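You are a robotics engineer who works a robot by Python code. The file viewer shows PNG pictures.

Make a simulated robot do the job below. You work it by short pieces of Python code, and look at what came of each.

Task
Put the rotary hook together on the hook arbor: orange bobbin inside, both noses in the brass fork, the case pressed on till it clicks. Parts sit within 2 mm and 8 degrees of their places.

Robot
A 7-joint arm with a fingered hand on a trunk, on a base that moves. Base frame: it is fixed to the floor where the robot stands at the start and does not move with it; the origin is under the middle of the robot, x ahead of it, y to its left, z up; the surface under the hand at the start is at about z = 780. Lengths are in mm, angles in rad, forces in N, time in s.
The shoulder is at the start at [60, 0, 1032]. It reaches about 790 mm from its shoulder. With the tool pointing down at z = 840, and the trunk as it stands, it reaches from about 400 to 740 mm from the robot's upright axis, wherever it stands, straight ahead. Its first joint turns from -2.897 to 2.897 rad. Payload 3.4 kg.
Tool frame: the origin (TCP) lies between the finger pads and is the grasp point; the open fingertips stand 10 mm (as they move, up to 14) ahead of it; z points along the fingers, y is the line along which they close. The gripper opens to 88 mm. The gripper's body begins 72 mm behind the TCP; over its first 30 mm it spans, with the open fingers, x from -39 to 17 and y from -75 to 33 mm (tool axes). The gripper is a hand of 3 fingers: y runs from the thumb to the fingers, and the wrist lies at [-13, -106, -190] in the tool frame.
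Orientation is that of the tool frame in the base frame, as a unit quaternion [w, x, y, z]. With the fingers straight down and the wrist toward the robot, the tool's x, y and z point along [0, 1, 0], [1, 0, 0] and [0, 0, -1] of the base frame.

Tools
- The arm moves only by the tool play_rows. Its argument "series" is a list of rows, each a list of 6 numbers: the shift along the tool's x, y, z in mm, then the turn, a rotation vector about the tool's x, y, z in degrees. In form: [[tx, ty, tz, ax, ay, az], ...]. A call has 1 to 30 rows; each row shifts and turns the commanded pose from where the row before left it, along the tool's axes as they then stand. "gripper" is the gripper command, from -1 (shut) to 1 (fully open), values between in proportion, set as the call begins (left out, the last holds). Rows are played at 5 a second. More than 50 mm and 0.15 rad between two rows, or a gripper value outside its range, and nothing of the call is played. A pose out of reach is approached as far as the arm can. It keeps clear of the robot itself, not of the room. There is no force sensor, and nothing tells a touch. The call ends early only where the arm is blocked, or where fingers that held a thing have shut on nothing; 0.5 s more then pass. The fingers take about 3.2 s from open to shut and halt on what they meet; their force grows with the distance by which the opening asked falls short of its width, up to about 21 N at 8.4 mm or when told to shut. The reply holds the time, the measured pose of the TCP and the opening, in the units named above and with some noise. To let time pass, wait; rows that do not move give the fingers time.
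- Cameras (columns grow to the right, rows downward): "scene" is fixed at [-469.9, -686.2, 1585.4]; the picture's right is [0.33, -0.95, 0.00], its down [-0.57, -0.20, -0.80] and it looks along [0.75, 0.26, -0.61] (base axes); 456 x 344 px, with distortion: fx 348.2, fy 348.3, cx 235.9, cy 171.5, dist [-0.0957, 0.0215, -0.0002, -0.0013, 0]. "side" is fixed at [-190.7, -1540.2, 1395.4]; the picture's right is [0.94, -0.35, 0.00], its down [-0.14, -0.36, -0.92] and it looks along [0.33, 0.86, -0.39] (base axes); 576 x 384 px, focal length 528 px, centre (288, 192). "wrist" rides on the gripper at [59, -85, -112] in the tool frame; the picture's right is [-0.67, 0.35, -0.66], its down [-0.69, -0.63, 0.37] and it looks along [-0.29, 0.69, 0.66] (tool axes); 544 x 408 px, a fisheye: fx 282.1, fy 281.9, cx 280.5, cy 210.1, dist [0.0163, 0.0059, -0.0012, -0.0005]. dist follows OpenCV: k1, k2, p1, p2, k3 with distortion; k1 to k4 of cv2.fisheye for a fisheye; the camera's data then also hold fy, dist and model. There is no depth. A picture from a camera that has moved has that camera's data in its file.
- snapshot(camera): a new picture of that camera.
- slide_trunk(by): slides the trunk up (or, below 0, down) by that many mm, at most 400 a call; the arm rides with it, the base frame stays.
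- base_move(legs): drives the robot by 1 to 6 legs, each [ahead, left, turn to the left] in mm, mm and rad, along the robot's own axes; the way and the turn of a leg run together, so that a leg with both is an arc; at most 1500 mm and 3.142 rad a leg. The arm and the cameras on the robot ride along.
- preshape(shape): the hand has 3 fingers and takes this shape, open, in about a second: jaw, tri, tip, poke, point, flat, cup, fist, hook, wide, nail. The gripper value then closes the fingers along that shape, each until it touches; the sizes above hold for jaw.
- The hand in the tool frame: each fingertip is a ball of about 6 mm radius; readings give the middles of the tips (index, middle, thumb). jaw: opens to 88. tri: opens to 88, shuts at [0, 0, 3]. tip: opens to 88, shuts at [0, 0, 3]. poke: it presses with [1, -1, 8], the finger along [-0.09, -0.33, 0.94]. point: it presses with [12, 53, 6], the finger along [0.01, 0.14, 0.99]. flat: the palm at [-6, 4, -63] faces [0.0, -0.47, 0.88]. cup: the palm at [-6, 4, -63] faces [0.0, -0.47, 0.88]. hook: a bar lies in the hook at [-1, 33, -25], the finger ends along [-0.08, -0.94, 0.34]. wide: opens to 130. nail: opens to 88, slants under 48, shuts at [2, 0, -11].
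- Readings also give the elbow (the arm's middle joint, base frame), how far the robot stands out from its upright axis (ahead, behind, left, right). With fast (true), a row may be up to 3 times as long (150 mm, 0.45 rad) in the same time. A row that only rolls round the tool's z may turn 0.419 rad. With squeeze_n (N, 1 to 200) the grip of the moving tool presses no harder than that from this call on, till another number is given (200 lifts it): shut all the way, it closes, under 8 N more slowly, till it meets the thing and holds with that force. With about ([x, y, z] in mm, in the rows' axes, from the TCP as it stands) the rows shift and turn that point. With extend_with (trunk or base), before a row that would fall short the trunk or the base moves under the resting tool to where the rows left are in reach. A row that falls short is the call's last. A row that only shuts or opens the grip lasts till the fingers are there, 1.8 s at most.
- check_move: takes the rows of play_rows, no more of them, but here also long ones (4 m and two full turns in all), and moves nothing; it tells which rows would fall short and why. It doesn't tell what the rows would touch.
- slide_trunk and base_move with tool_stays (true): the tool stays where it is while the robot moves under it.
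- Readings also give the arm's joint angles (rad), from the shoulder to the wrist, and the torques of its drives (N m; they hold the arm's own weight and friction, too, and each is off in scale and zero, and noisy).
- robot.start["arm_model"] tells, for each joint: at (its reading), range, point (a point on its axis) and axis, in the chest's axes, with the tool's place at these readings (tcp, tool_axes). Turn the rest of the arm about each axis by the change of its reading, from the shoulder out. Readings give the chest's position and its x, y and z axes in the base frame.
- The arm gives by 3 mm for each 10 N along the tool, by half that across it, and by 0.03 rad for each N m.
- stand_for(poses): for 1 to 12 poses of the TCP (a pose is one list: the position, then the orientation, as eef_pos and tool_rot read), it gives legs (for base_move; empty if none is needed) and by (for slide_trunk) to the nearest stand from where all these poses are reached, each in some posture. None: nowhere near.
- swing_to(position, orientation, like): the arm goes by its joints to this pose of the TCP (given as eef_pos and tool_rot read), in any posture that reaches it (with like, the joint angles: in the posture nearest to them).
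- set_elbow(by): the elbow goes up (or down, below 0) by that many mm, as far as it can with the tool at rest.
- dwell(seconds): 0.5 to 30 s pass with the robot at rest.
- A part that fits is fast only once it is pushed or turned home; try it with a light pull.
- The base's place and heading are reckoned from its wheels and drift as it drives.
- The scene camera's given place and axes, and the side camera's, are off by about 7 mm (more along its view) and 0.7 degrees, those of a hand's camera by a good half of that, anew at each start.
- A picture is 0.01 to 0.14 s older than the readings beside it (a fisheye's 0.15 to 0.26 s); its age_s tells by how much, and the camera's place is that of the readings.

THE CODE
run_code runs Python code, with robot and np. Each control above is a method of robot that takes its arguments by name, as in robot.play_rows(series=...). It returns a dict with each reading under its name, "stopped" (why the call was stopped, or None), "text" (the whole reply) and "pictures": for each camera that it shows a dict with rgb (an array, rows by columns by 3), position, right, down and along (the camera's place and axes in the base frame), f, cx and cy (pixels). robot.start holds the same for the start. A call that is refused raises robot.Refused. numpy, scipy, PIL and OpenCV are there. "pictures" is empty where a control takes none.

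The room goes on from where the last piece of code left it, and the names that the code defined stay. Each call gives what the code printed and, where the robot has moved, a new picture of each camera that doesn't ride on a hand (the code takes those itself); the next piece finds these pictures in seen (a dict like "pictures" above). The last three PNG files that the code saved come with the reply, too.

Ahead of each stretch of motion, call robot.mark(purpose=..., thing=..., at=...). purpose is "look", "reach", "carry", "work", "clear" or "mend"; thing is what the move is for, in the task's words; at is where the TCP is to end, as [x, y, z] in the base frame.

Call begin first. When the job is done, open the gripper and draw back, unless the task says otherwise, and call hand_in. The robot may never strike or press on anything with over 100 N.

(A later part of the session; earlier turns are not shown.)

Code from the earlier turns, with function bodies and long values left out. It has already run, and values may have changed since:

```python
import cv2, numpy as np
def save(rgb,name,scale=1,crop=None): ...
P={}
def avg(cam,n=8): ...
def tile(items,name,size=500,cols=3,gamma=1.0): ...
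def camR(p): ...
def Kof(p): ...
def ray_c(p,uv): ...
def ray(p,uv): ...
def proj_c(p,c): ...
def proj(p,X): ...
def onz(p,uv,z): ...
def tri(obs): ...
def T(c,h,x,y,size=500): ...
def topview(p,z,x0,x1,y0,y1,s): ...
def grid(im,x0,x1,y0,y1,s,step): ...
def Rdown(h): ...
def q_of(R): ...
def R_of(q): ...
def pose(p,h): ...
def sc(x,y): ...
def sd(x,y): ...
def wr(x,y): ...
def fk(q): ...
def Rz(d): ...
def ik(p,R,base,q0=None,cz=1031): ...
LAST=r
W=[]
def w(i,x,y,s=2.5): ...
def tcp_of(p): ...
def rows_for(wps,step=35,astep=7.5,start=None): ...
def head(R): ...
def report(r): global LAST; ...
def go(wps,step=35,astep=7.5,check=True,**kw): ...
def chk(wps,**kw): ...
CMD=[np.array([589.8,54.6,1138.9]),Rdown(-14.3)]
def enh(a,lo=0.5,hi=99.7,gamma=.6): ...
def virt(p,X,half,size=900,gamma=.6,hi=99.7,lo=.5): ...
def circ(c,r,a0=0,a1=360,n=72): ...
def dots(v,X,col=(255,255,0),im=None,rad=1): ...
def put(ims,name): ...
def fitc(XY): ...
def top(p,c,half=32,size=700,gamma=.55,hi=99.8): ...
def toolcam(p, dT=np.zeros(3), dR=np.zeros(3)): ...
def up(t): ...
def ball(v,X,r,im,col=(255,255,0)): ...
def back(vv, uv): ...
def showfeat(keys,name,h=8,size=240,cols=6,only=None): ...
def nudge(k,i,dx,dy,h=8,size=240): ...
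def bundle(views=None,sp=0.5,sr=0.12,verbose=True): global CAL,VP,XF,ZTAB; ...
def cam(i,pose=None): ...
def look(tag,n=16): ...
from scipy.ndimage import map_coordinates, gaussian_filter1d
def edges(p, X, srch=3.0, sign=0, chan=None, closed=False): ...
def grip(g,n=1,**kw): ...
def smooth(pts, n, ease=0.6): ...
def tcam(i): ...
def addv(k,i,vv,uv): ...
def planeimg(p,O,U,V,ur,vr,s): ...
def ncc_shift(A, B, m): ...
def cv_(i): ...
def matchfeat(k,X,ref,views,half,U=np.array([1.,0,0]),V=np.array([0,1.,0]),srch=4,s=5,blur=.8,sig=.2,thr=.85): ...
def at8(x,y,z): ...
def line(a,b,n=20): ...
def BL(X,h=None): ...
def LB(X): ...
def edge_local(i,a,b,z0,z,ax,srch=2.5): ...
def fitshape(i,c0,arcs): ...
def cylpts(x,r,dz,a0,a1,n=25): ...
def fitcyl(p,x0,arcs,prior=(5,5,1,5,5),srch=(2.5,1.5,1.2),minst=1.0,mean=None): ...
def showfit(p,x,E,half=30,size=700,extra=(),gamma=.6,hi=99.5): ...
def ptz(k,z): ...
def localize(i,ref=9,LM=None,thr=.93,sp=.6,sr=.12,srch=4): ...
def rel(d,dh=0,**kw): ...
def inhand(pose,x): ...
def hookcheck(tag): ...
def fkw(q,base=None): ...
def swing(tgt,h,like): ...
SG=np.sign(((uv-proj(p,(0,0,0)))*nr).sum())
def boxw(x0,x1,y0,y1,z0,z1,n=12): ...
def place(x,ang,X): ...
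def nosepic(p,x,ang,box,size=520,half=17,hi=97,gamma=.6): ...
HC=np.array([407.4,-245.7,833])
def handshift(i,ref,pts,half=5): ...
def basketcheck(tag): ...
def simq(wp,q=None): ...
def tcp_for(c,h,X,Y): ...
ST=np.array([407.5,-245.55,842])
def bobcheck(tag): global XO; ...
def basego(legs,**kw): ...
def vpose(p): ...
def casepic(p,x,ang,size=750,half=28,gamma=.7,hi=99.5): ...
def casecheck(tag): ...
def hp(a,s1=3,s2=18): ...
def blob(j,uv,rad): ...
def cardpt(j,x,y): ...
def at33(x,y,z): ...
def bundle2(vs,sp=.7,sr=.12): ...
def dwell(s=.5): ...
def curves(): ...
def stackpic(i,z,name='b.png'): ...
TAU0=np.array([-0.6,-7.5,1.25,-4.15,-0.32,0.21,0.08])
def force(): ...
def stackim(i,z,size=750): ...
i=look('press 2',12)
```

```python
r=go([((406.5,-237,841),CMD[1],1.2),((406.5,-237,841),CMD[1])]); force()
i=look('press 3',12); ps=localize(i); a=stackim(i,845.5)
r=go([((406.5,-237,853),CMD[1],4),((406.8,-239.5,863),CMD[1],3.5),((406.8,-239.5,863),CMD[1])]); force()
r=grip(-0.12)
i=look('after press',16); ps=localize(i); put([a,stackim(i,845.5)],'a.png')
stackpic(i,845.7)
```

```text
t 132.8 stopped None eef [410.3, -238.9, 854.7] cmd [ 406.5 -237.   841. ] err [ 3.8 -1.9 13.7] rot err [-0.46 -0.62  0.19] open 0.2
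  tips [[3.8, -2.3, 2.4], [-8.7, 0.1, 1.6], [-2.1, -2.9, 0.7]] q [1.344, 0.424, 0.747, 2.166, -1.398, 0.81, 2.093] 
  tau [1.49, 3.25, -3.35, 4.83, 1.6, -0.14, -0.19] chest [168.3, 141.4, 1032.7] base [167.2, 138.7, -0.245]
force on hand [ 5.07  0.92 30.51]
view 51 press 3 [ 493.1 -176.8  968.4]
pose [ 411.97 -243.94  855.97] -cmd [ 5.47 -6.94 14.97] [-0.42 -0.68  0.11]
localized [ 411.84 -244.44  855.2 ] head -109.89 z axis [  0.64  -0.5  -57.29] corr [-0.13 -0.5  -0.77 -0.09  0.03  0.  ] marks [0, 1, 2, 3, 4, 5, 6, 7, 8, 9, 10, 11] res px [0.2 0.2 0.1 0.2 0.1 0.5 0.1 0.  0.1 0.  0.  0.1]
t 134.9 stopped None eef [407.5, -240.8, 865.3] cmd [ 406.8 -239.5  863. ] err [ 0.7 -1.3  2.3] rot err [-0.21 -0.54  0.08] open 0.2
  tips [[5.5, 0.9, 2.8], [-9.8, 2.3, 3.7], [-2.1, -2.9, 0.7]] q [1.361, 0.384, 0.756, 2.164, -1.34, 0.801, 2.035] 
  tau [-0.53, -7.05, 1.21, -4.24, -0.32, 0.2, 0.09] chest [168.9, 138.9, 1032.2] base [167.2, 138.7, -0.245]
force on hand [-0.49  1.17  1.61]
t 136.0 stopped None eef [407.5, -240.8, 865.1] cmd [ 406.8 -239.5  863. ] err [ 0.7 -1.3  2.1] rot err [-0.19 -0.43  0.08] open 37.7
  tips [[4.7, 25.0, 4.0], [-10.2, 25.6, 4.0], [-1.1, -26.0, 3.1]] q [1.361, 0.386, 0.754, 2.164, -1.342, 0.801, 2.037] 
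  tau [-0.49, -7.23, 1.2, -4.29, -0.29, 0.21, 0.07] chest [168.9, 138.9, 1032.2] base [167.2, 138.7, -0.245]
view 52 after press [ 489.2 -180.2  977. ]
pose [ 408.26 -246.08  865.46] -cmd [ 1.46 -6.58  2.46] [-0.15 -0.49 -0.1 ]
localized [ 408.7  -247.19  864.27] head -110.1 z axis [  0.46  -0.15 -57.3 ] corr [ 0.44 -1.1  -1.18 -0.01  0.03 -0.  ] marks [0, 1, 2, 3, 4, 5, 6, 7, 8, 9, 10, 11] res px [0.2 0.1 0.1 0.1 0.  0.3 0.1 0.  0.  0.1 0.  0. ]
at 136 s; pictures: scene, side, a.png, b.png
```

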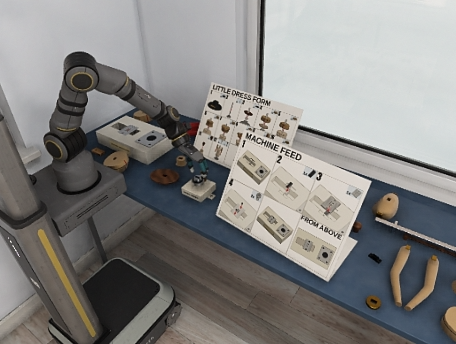

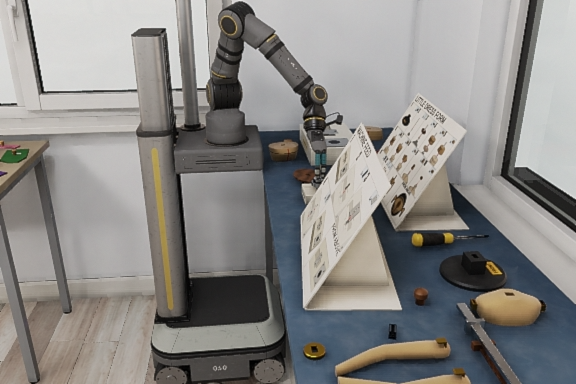

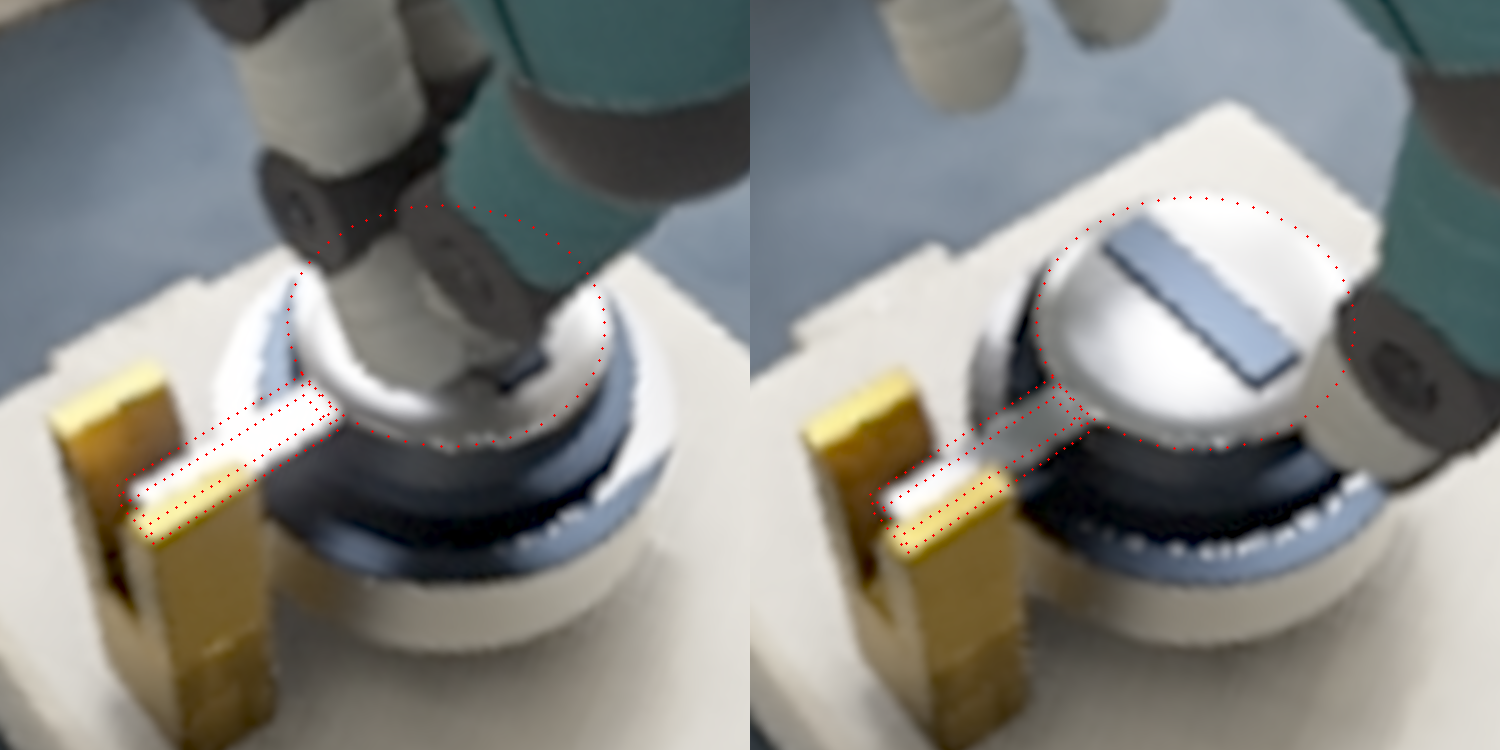

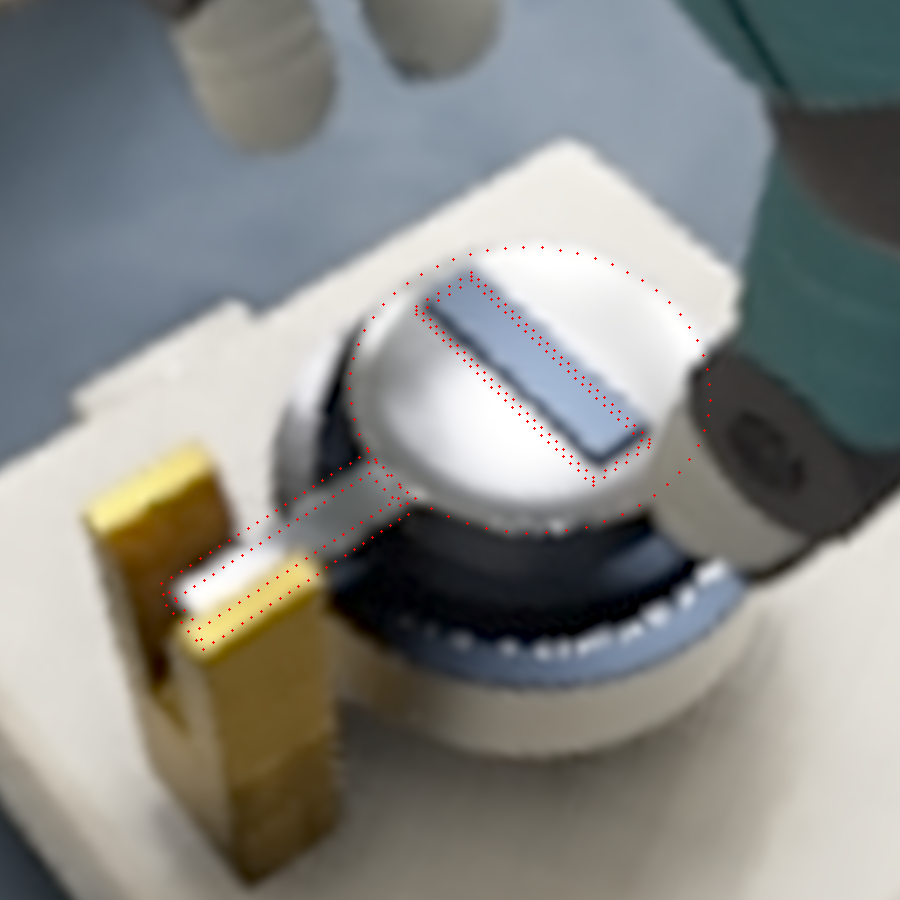

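```python
robot.mark(purpose='work',thing='bobbin case',at=[408,-242,850])
r=go([((407.2,-239.9,852),CMD[1],4),((407.2,-239.9,845.9),CMD[1],2)])
r=grip(-1,squeeze_n=8); force()
i0=look('pull: gripped',24); ps=localize(i0)
r=go([((407.2,-239.9,851.0),CMD[1],1.3),((407.2,-239.9,851.0),CMD[1]),((407.2,-239.9,851.0),CMD[1])]); force()
i=look('pull: lifted',24); ps=localize(i)
def sideim(i,size=750):
    vv=virt(cv_(i),HC+[8,2,5],26,size,gamma=.42,hi=90); im=dots(vv,circ(np.r_[ST[:2],838],17.9),(255,0,0)); dots(vv,circ(np.r_[ST[:2],846],14.5),(0,255,0),im); return im
put([sideim(i0),sideim(i)],'a.png')
```

```text
t 137.9 stopped None eef [409.6, -241.9, 846.0] cmd [ 407.2 -239.9  845.9] err [ 2.4 -2.   0.1] rot err [-0.21 -0.54  0.08] open 38.1
  tips [[4.7, 25.0, 4.0], [-9.4, 24.7, 3.8], [0.3, -25.9, 3.1]] q [1.323, 0.445, 0.716, 2.161, -1.417, 0.805, 2.11] 
  tau [-0.87, -7.3, 1.21, -4.03, -0.36, 0.19, 0.11] chest [168.9, 138.8, 1032.2] base [167.2, 138.7, -0.245]
t 139.3 stopped None eef [409.8, -241.7, 846.3] cmd [ 407.2 -239.9  845.9] err [ 2.6 -1.8  0.4] rot err [-0.19 -0.43  0.08] open 24.7
  tips [[4.2, 16.9, 3.6], [-9.5, 18.2, 2.7], [-0.5, -19.3, 1.5]] q [1.323, 0.445, 0.717, 2.159, -1.417, 0.806, 2.108] 
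  tau [-0.12, -7.19, 0.99, -3.8, -0.17, 0.31, 0.02] chest [169.0, 139.0, 1032.2] base [167.2, 138.7, -0.245]
force on hand [ 0.84 -0.03  0.77]
view 53 pull: gripped [ 492.8 -182.7  960.3]
pose [ 411.21 -247.87  847.75] -cmd [ 4.01 -7.97  1.85] [-0.22 -0.51 -0.14]
localized [ 410.58 -247.96  846.71] head -110.12 z axis [  0.4   -0.16 -57.3 ] corr [-0.63 -0.09 -1.04  0.06  0.12  0.02] marks [0, 1, 2, 3, 4, 5, 6, 7, 9, 10, 11] res px [0.1 0.1 0.2 0.1 0.1 0.3 0.1 0.  0.  0.1 0. ]
t 140.7 stopped None eef [408.6, -242.4, 851.1] cmd [ 407.2 -239.9  851. ] err [ 1.4 -2.5  0.1] rot err [-0.21 -0.54  0.08] open 23.7
  tips [[5.3, 15.0, 2.3], [-9.5, 18.2, 2.7], [-0.9, -18.8, 1.9]] q [1.328, 0.431, 0.723, 2.157, -1.395, 0.805, 2.087] 
  tau [0.13, -8.5, 1.24, -4.73, -0.35, 0.33, 0.04] chest [169.0, 138.9, 1032.2] base [167.2, 138.7, -0.245]
force on hand [ 0.98  0.16 -2.61]
view 54 pull: lifted [ 492.  -183.8  964.8]
pose [ 410.16 -248.84  852.46] -cmd [ 2.96 -8.94  1.46] [-0.2  -0.5  -0.05]
localized [ 410.76 -248.51  851.06] head -110.12 z axis [  0.46  -0.11 -57.3 ] corr [ 0.6   0.33 -1.4   0.08  0.04 -0.06] marks [0, 1, 2, 3, 4, 5, 6, 7, 9, 10, 11] res px [0.1 0.2 0.1 0.2 0.1 0.4 0.1 0.  0.  0.  0.1]
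at 141 s; pictures: scene, side, a.png
```

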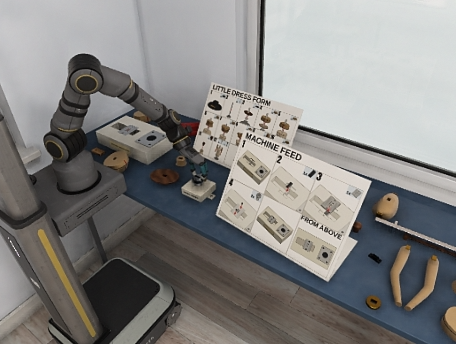

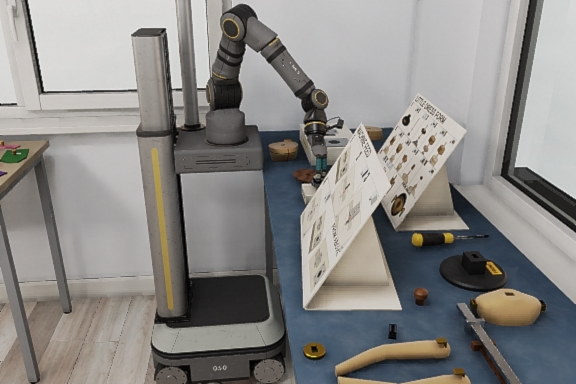

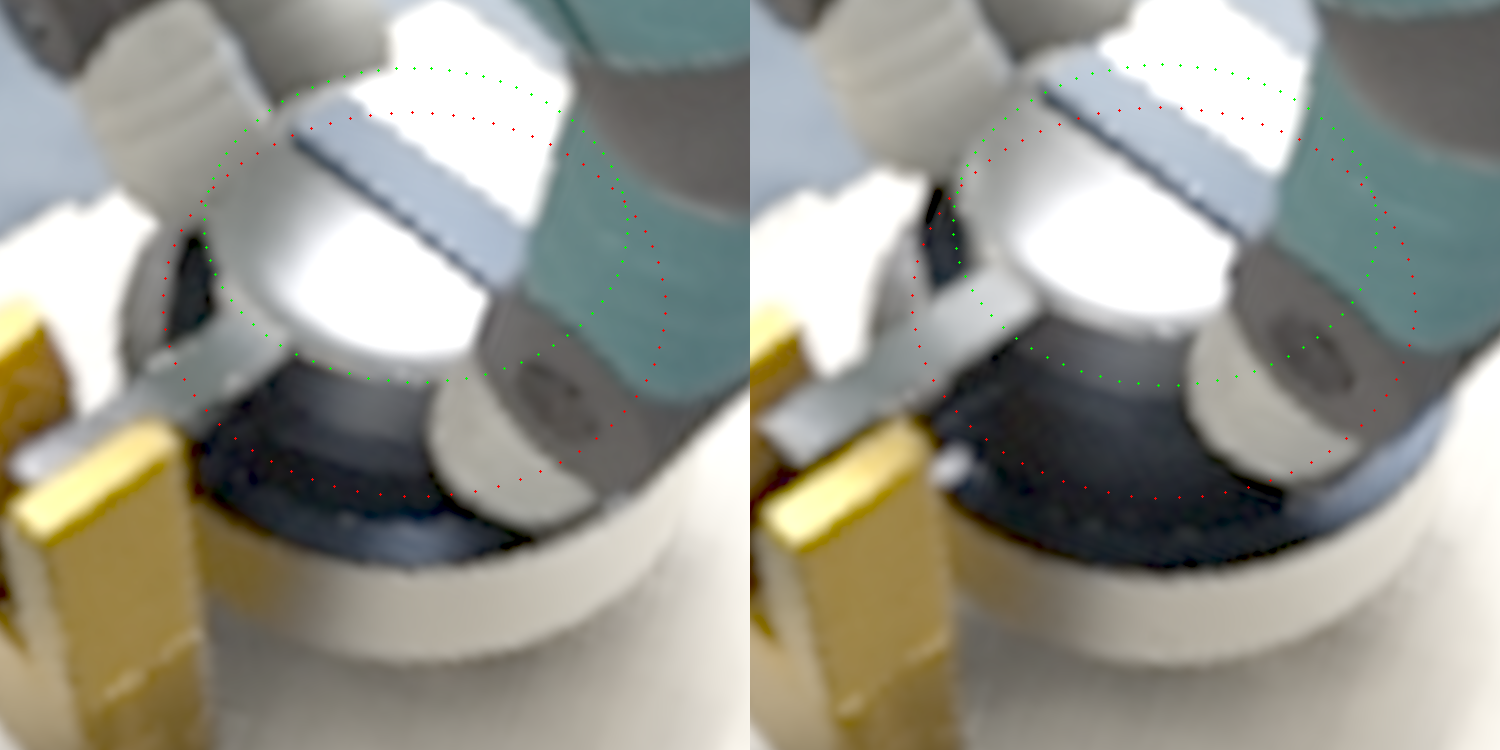

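```python
W[54].update({k:v for k,v in avg('wrist',60).items() if k in('rgb','f32')})
def darkim(i,size=740):
    vv=virt(cv_(i),HC+[12,1,5],19,size); a=vv['f32']; ref=np.percentile(a,92); im=(255*np.clip(a/ref/.33,0,1)**.75).astype(np.uint8)
    dots(vv,circ(np.r_[ST[:2],838],17.9,n=37),(255,0,0),im); dots(vv,circ(np.r_[ST[:2],842.4],17.9,n=37),(0,255,0),im); cv2.putText(im,W[i]['tag'],(5,20),0,.7,(255,0,255),2); return im
put(np.vstack([np.hstack([darkim(53),darkim(54)]),np.hstack([darkim(52),darkim(46)])]),'a.png')
S=avg('scene',16); D=avg('side',16); tile([(S,(199,176),14),(D,(316,178),14)],'b.png',size=700,cols=2,gamma=.7)
```

```text
at 141 s; pictures: a.png, b.png
```

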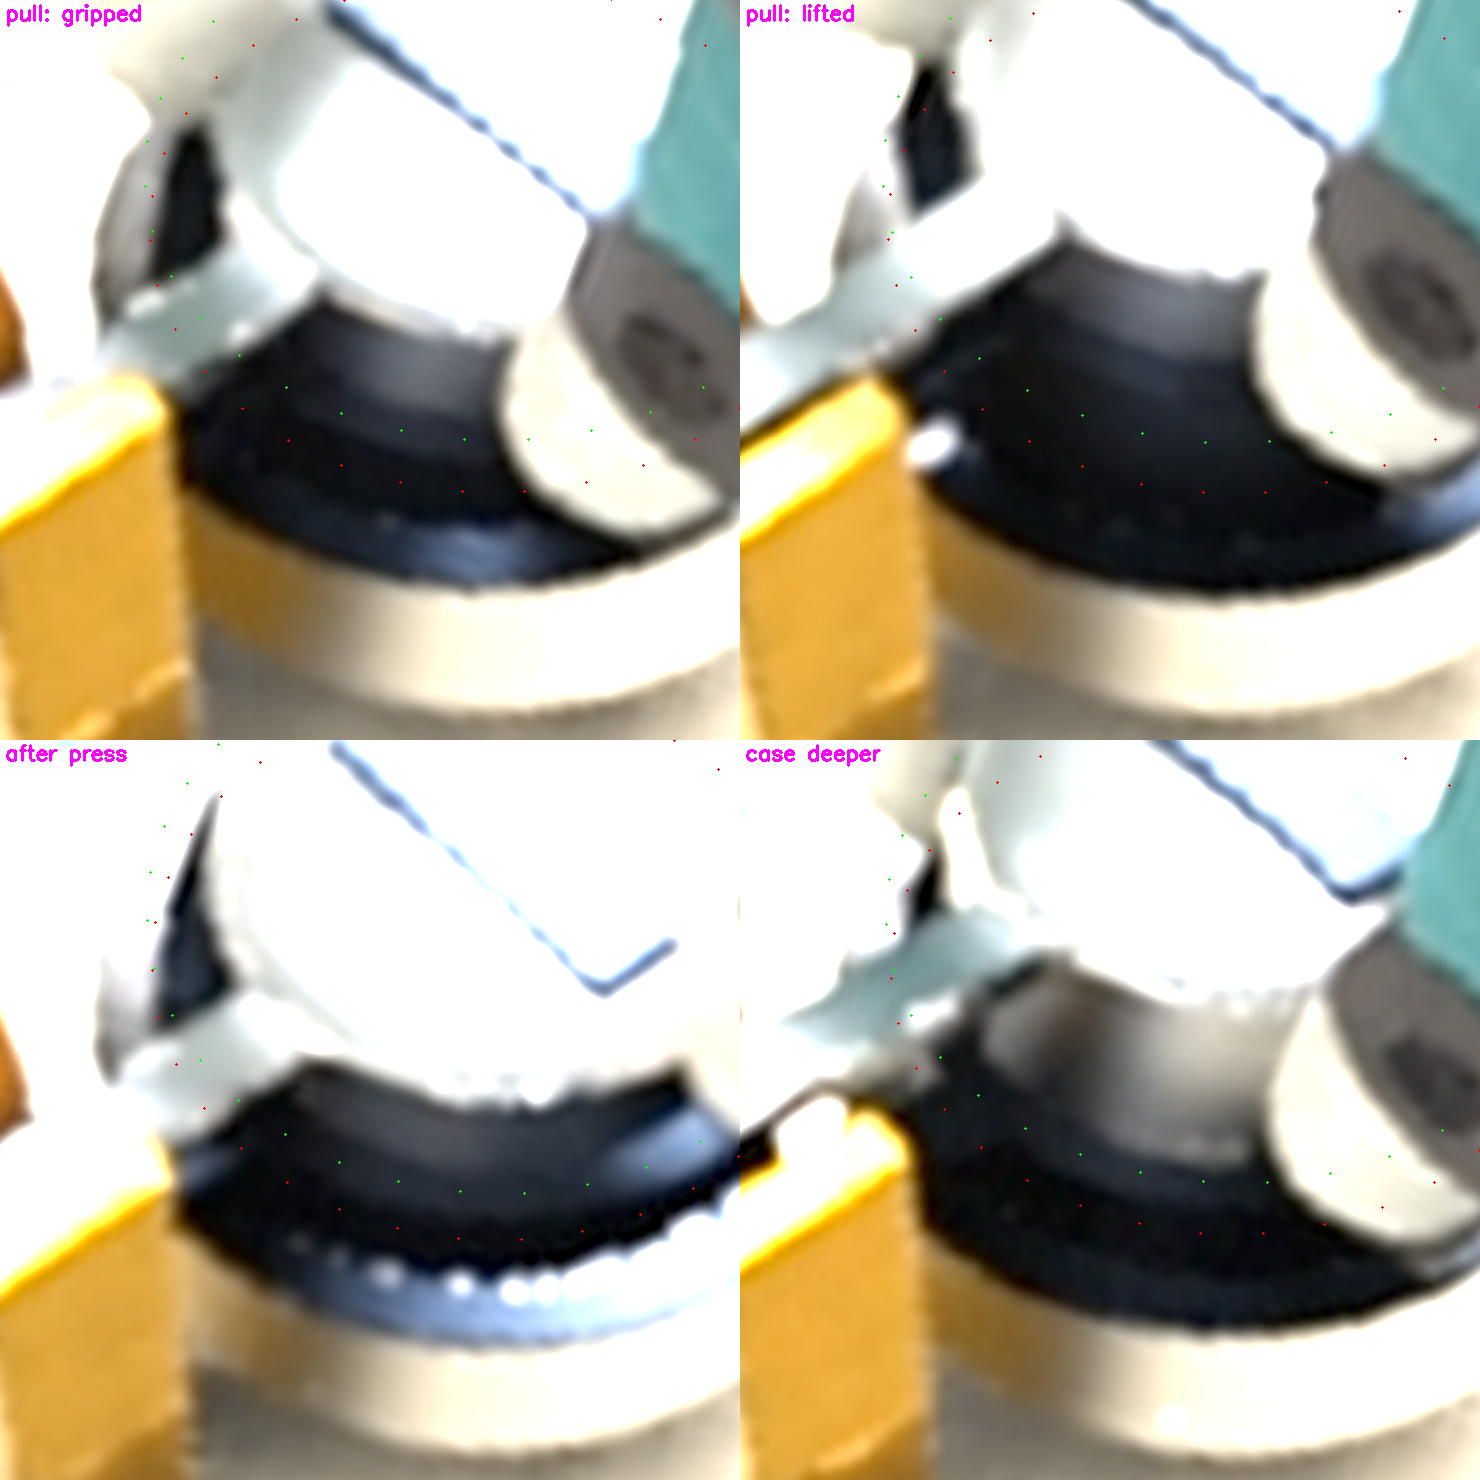

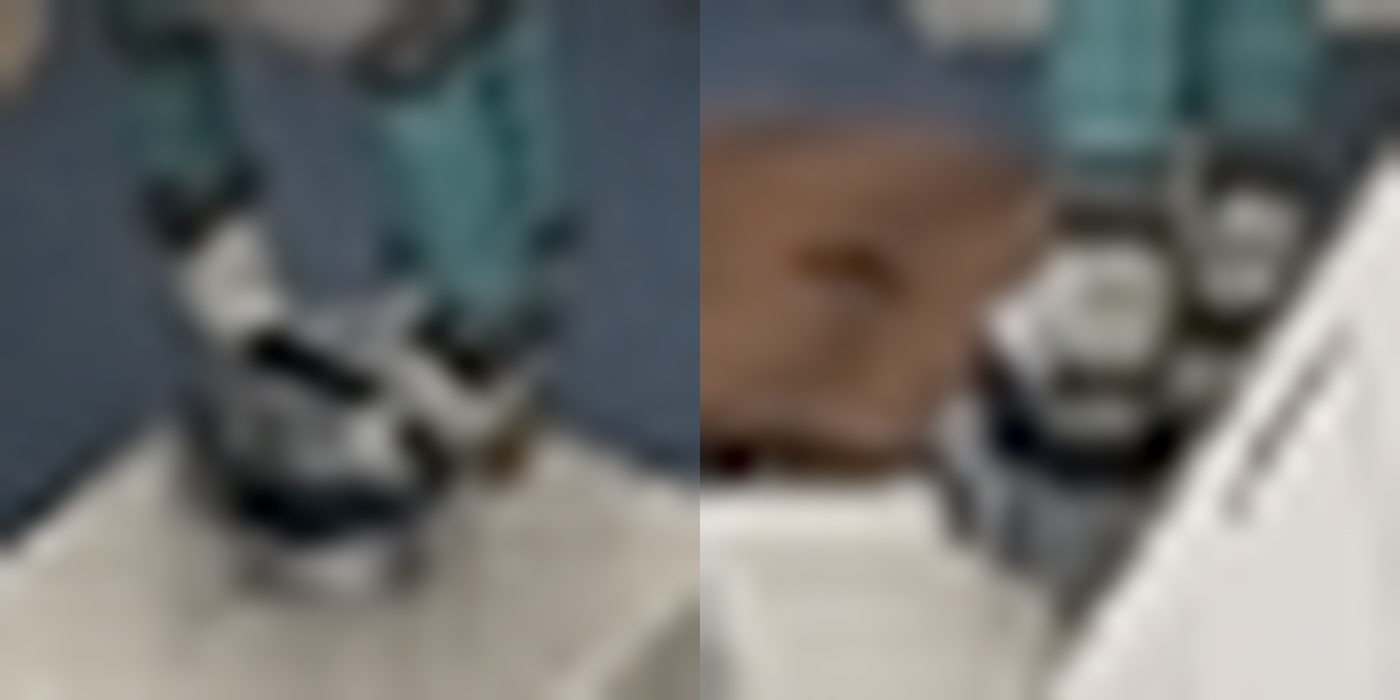

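```python
r=go([((407.2,-239.7,843.3),CMD[1],1.3),((407.2,-239.7,843.3),CMD[1])]); force()
i0=look('set back',12); ps=localize(i0)
robot.mark(purpose='clear',thing='bobbin case',at=[405,-232,900])
r=grip(0.05)
i1=look('let go',30); ps=localize(i1)
r=go([((407.2,-239.7,860),CMD[1],5),((407,-238,885),CMD[1],9),((407,-238,885),CMD[1]),((407,-238,885),CMD[1])],gripper=0.6)
i=look('clear',30); ps=localize(i)
put([darkim(i1),darkim(i)],'a.png'); stackpic(i,846)
```

```text
t 142.3 stopped None eef [409.6, -244.0, 845.5] cmd [ 407.2 -239.7  843.3] err [ 2.4 -4.3  2.2] rot err [-0.33 -0.52  0.08] open 24.0
  tips [[5.3, 15.0, 2.3], [-9.5, 18.2, 2.7], [0.0, -20.1, 2.6]] q [1.316, 0.447, 0.709, 2.157, -1.421, 0.805, 2.114] 
  tau [-0.29, -5.24, 0.02, -2.14, 0.14, 0.29, 0.04] chest [168.9, 139.2, 1032.3] base [167.2, 138.7, -0.245]
force on hand [ 1.57 -0.33  6.03]
view 55 set back [ 491.5 -182.5  958.3]
pose [ 410.43 -249.06  846.44] -cmd [ 3.23 -9.36  3.14] [-0.33 -0.54 -0.11]
localized [ 410.82 -248.79  846.52] head -110.12 z axis [  0.47  -0.25 -57.3 ] corr [ 0.39  0.27  0.08  0.08  0.07 -0.  ] marks [0, 1, 2, 3, 4, 5, 6, 7, 9, 10, 11] res px [0.3 0.2 0.1 0.1 0.3 0.5 0.1 0.  0.  0.1 0.1]
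t 143.7 stopped None eef [408.8, -242.3, 842.7] cmd [ 407.2 -239.7  843.3] err [ 1.6 -2.6 -0.6] rot err [-0.19 -0.43  0.08] open 46.1
  tips [[5.5, 29.7, 3.0], [-8.7, 28.6, 3.2], [-0.8, -30.4, 2.0]] q [1.314, 0.454, 0.705, 2.159, -1.428, 0.803, 2.119] 
  tau [-0.5, -7.77, 1.42, -4.05, -0.28, 0.23, 0.07] chest [168.9, 138.8, 1032.1] base [167.2, 138.7, -0.245]
view 56 let go [ 491.7 -183.6  956.5]
pose [ 410.04 -248.58  844.11] -cmd [ 2.84 -8.88  0.81] [-0.16 -0.43 -0.1 ]
localized [ 410.11 -248.59  843.55] head -110.13 z axis [  0.45  -0.12 -57.3 ] corr [ 0.07 -0.01 -0.56  0.04 -0.02 -0.03] marks [0, 1, 2, 3, 4, 5, 6, 7, 9, 10, 11] res px [0.1 0.1 0.1 0.2 0.  0.4 0.1 0.9 0.  0.1 0. ]
t 145.6 stopped None eef [408.8, -240.7, 885.6] cmd [ 407. -238.  885.] err [ 1.8 -2.7  0.6] rot err [-0.21 -0.54  0.08] open 70.2
  tips [[5.3, 40.6, 3.1], [-9.4, 41.1, 3.1], [-0.1, -42.2, 2.8]] q [1.403, 0.326, 0.805, 2.15, -1.248, 0.81, 1.946] 
  tau [-0.11, -7.23, 1.36, -4.27, -0.23, 0.18, 0.04] chest [168.9, 138.9, 1032.1] base [167.2, 138.7, -0.245]
view 57 clear [ 491.  -180.5  999. ]
pose [ 409.84 -246.3   886.75] -cmd [ 2.84 -8.3   1.75] [-0.18 -0.54 -0.06]
localized [ 410.8  -247.26  884.79] head -110.08 z axis [  0.53  -0.24 -57.3 ] corr [ 0.96 -0.96 -1.96 -0.06  0.   -0.03] marks [0, 1, 2, 3, 4, 5, 6, 7, 8, 9, 10, 11] res px [0.1 0.1 0.1 0.  0.1 0.3 0.1 0.  0.1 0.1 0.  0.1]
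at 146 s; pictures: scene, side, a.png, b.png
```

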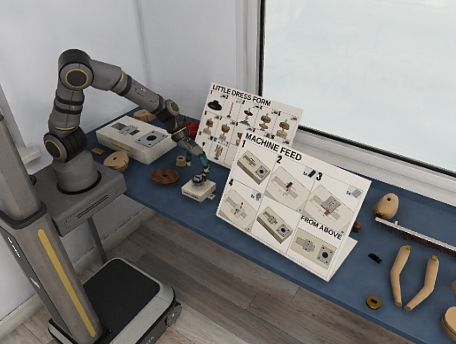

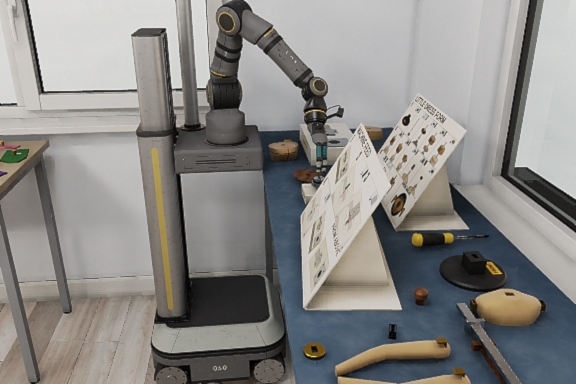

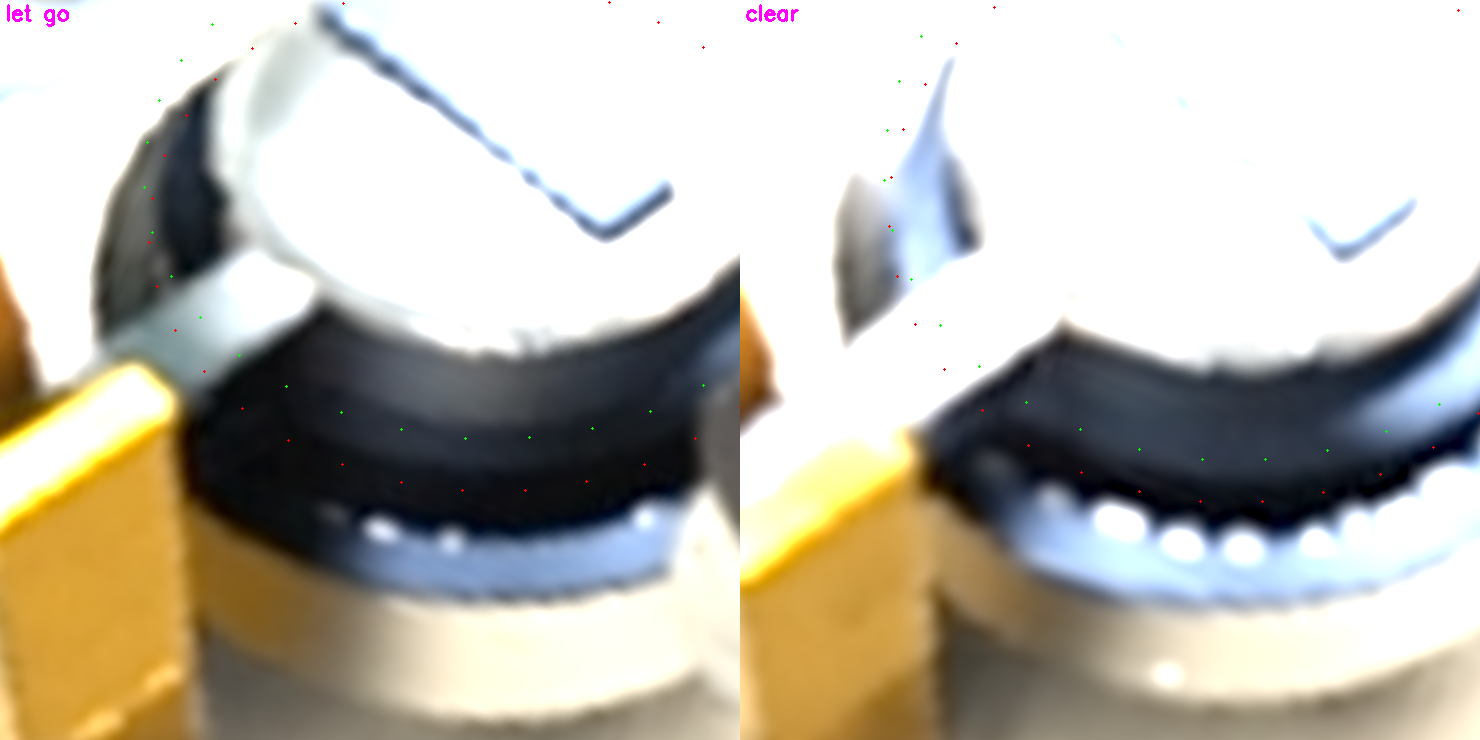

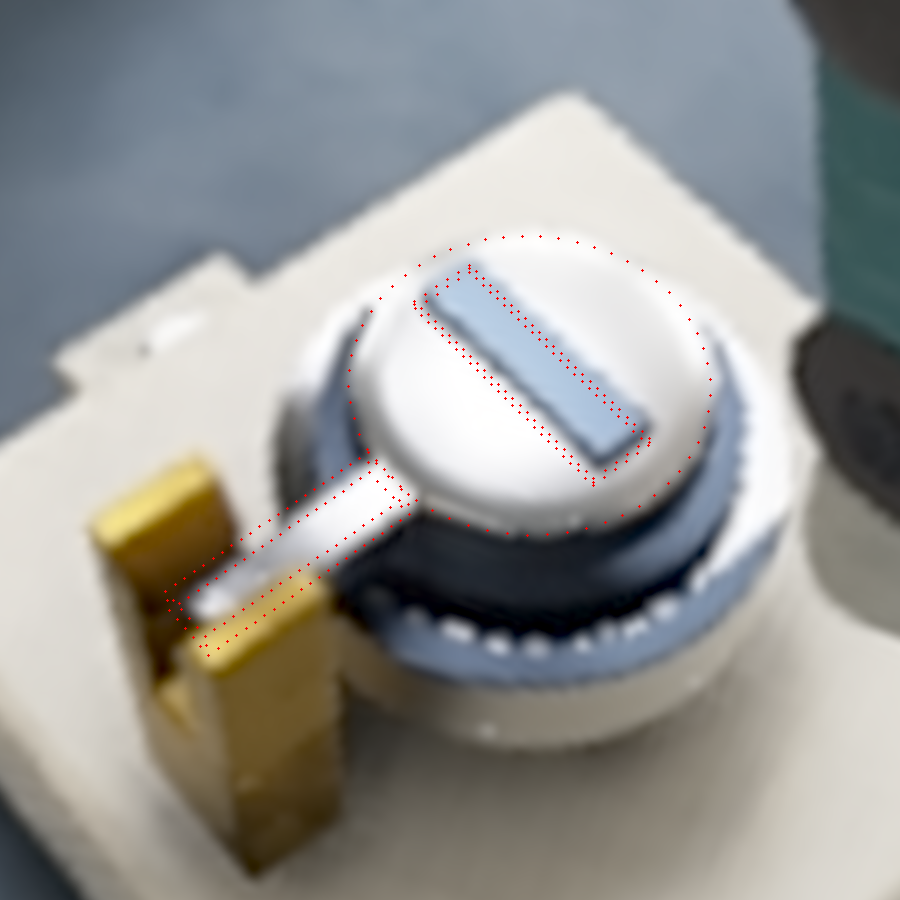

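```python
def cmpim(i,size=500,k=.5):
    vv=virt(cv_(i),HC+[8,2,2],24,size); a=vv['f32']; ref=np.percentile(a,92); im=(255*np.clip(a/ref/k,0,1)**.7).astype(np.uint8)
    dots(vv,circ(np.r_[ST[:2],838],17.9,n=37),(255,0,0),im); dots(vv,circ(np.r_[HC[:2],833],22,n=37),(0,255,0),im); cv2.putText(im,W[i]['tag'],(5,20),0,.6,(255,0,255),2); return im
put(np.vstack([np.hstack([cmpim(24,k=1),cmpim(31,k=1),cmpim(56)]),np.hstack([cmpim(38),cmpim(51),cmpim(57)])]),'a.png')
for j in (24,31,38,47,48,49,50,51,52,53,56,57):
    p=cv_(j); out=[]
    for r0,z0,sg in ((17.9,839,-SG),(22,833,0),(22,821.8,0)):
        zs=np.arange(z0-4,z0+4,.1); pr=[]
        for z in zs:
            uv=proj(p,circ(np.r_[HC[:2],z],r0,15,45,30)); pr.append(map_coordinates(p['f32'][...,0 if z0==833 else 2],[uv[:,1],uv[:,0]],order=3).mean())
        g=gaussian_filter1d(np.array(pr),3,order=1,mode='nearest'); out.append(zs[(g if z0==839 else np.abs(g)).argmax()])
    print(j,W[j]['tag'],np.round(out,1))
```

```text
24 basket released [837.8 832.9 822.1]
31 bobbin released [839.  833.1 822.6]
38 case over stack [839.5 833.8 822.8]
47 case released [839.1 833.2 822.6]
48 ready to press [839.2 833.4 822.6]
49 press 1 [839.7 833.9 822.9]
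50 press 2 [839.7 833.9 822.9]
51 press 3 [839.5 833.8 822.9]
52 after press [840.  833.5 823. ]
53 pull: gripped [837.9 834.9 823.7]
56 let go [839.8 833.5 822.9]
57 clear [840.4 833.1 823.3]
at 146 s; pictures: a.png
```

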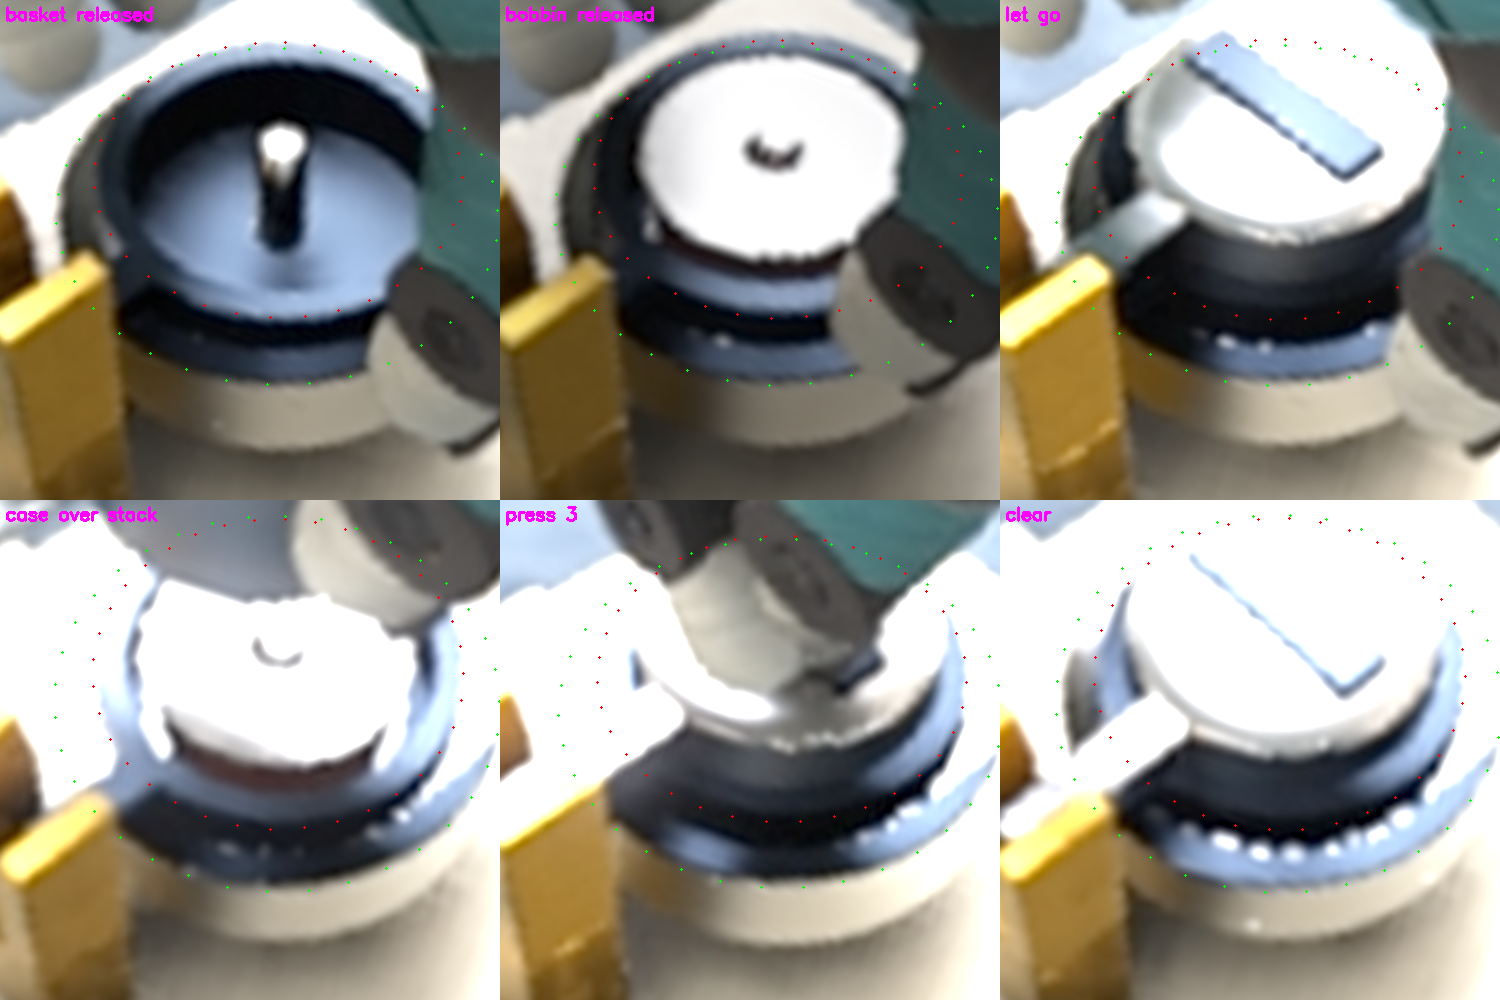

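```python
robot.mark(purpose='clear',thing='rotary hook',at=[412,-205,1000])
r=go(smooth([(409,-228,940,-110),(412,-205,1000,-110)],8),gripper=1.0)
r=dwell(1.0)
i=look('final',16); ps=localize(i)
put(virt(cv_(i),HC+[8,-2,0],48,900,gamma=.8)['rgb'],'a.png')
S=avg('scene'); D=avg('side')
put(np.vstack([cv2.resize(np.hstack([P['scene']['rgb'][80:,40:],S['rgb'][80:,40:]]),(1600,508),interpolation=cv2.INTER_CUBIC),cv2.resize(np.hstack([P['side']['rgb'][80:,240:],D['rgb'][80:,240:]]),(1600,724),interpolation=cv2.INTER_CUBIC)]),'b.png')
```

```text
max step 23.02276324200005 0.0
t 147.9 stopped None eef [412.3, -207.2, 999.5] cmd [ 412. -205. 1000.] err [ 0.3 -2.2 -0.5] rot err [-0.21 -0.54  0.08] open 85.8
  tips [[4.9, 49.5, 2.7], [-9.8, 49.5, 2.5], [0.1, -49.7, 1.0]] q [1.473, -0.12, 0.848, 2.101, -0.618, 0.869, 1.405] 
  tau [-0.85, -4.18, -0.91, -5.48, -0.25, 0.0, 0.03] chest [168.9, 139.1, 1032.1] base [167.2, 138.7, -0.245]
t 148.9 stopped None eef [412.2, -207.1, 999.7] cmd [ 412. -205. 1000.] err [ 0.2 -2.1 -0.3] rot err [-0.21 -0.54  0.08] open 85.8
  tips [[4.9, 49.5, 2.7], [-9.8, 49.5, 2.5], [0.1, -49.7, 1.0]] q [1.473, -0.12, 0.848, 2.101, -0.616, 0.871, 1.405] 
  tau [-0.49, -3.83, -0.64, -5.56, -0.32, -0.07, 0.08] chest [168.9, 139.1, 1032.1] base [167.2, 138.7, -0.245]
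view 58 final [ 495.  -147.2 1113.1]
pose [ 413.63 -212.85 1000.87] -cmd [ 1.63 -7.85  0.87] [-0.19 -0.52 -0.08]
localized [ 413.5  -212.94 1000.6 ] head -110.09 z axis [  0.47  -0.24 -57.3 ] corr [-0.13 -0.08 -0.28 -0.05  0.05 -0.01] marks [0, 1, 2, 3, 4, 5, 6, 7, 8, 9, 10, 11] res px [0.1 0.  0.1 0.3 0.1 0.2 0.1 0.1 0.2 0.2 0.  0.1]
at 149 s; pictures: scene, side, a.png, b.png
```

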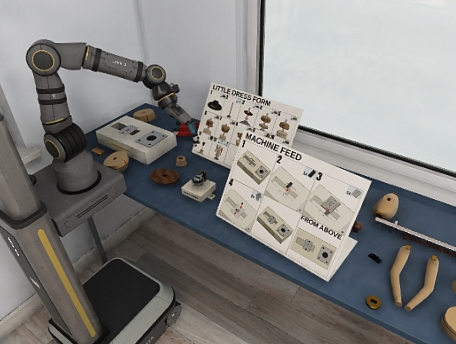

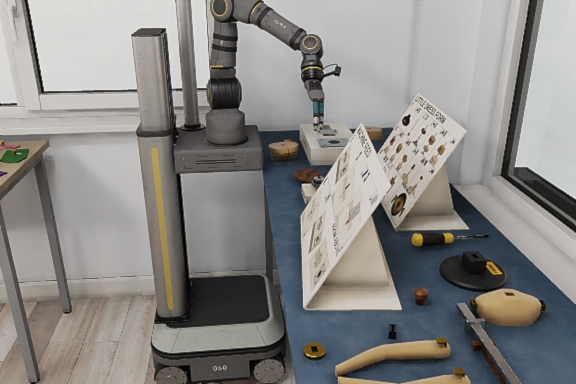

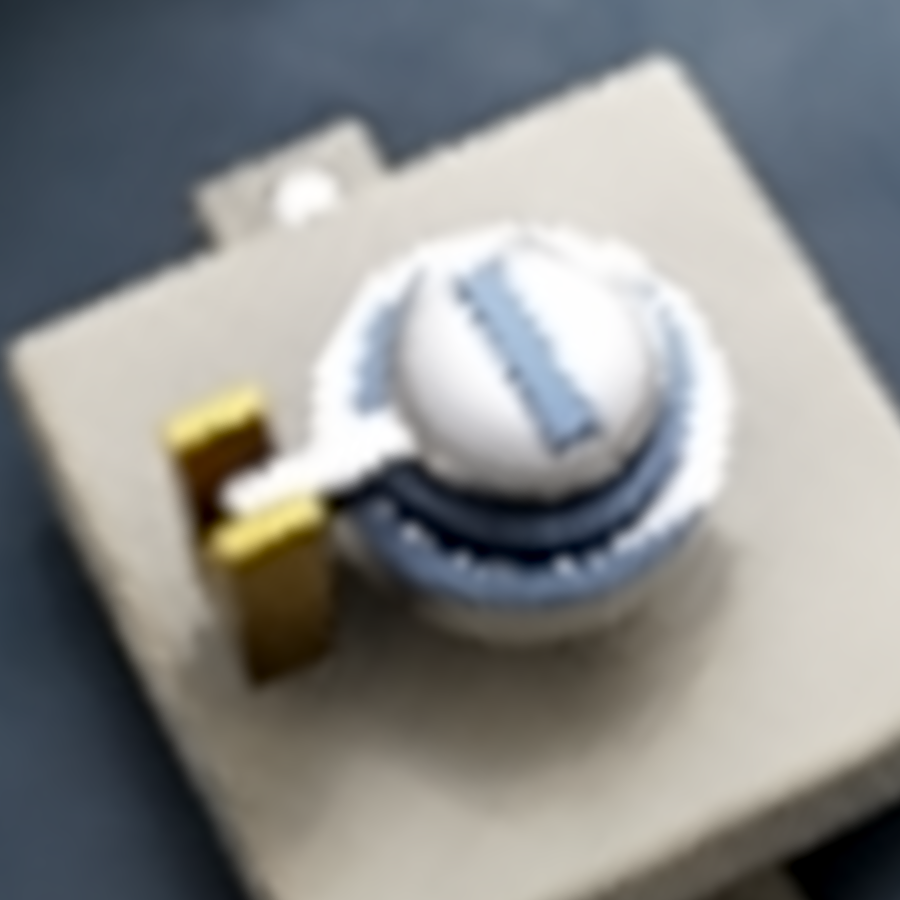

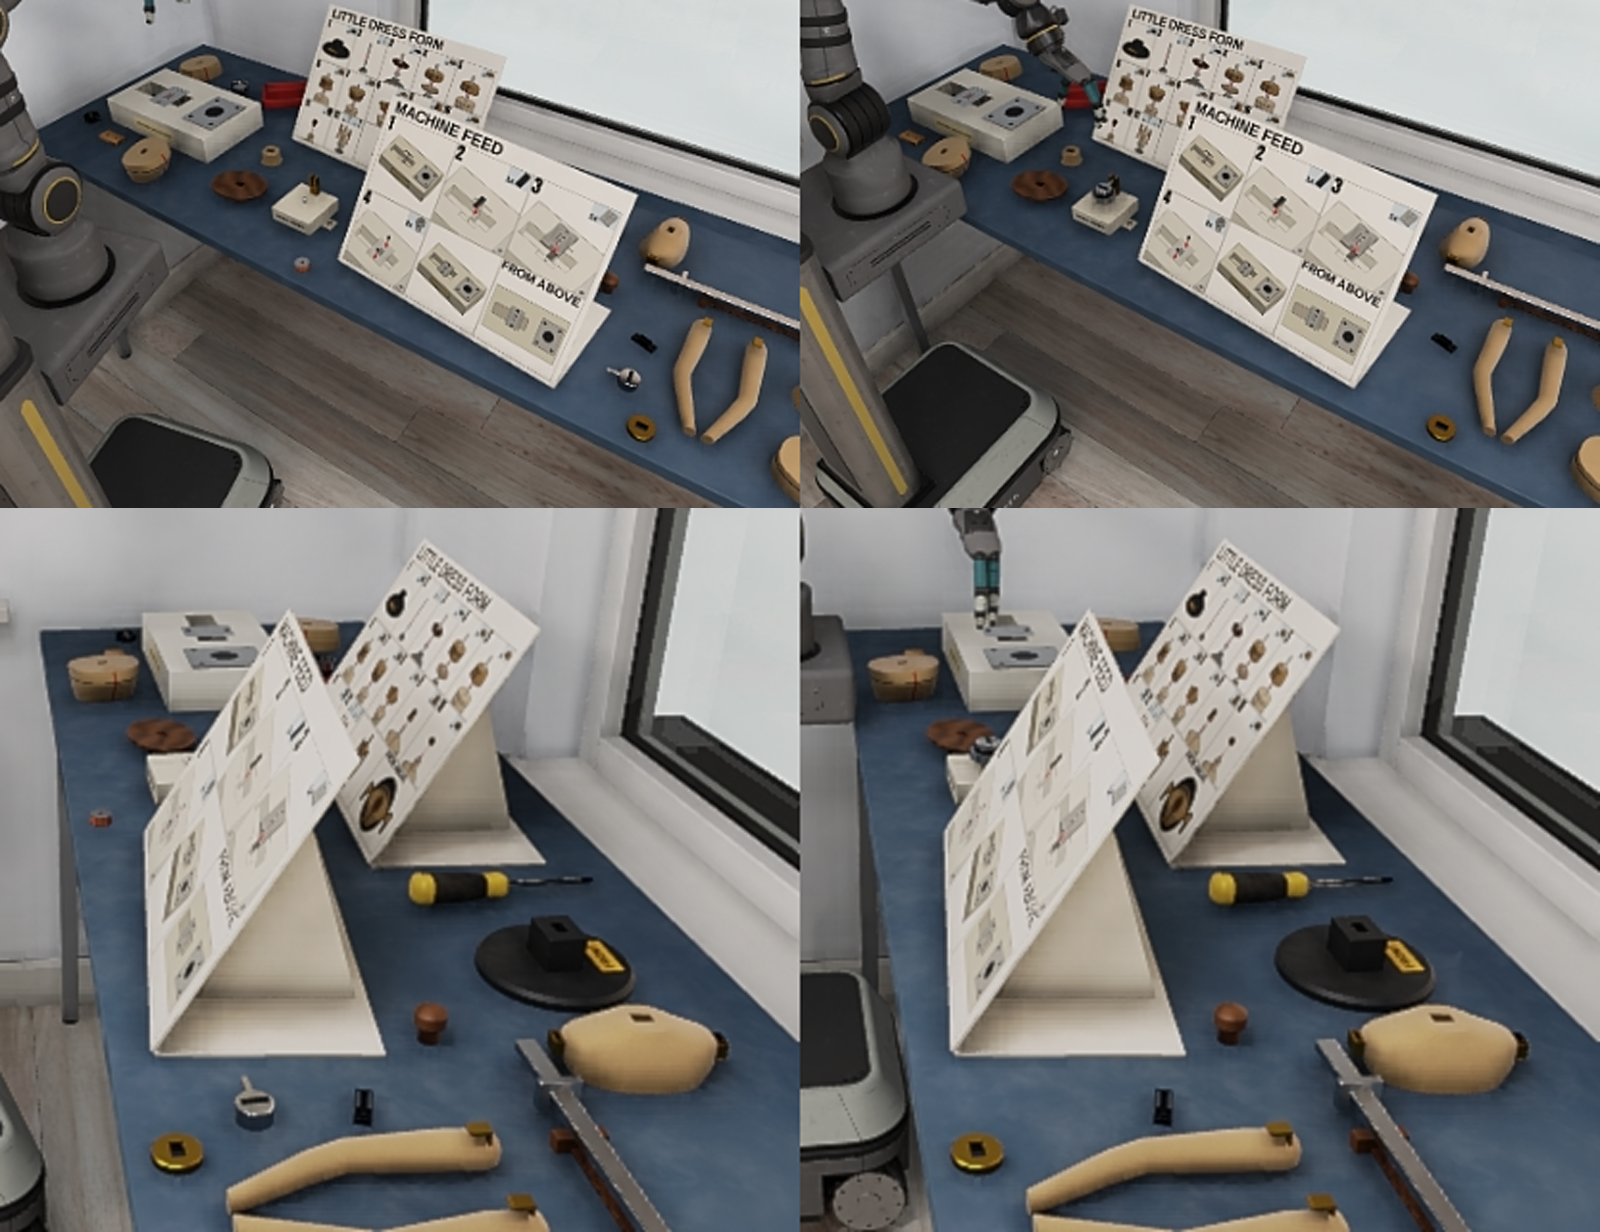

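Request:
hand_in()

```text
Handed in.
```

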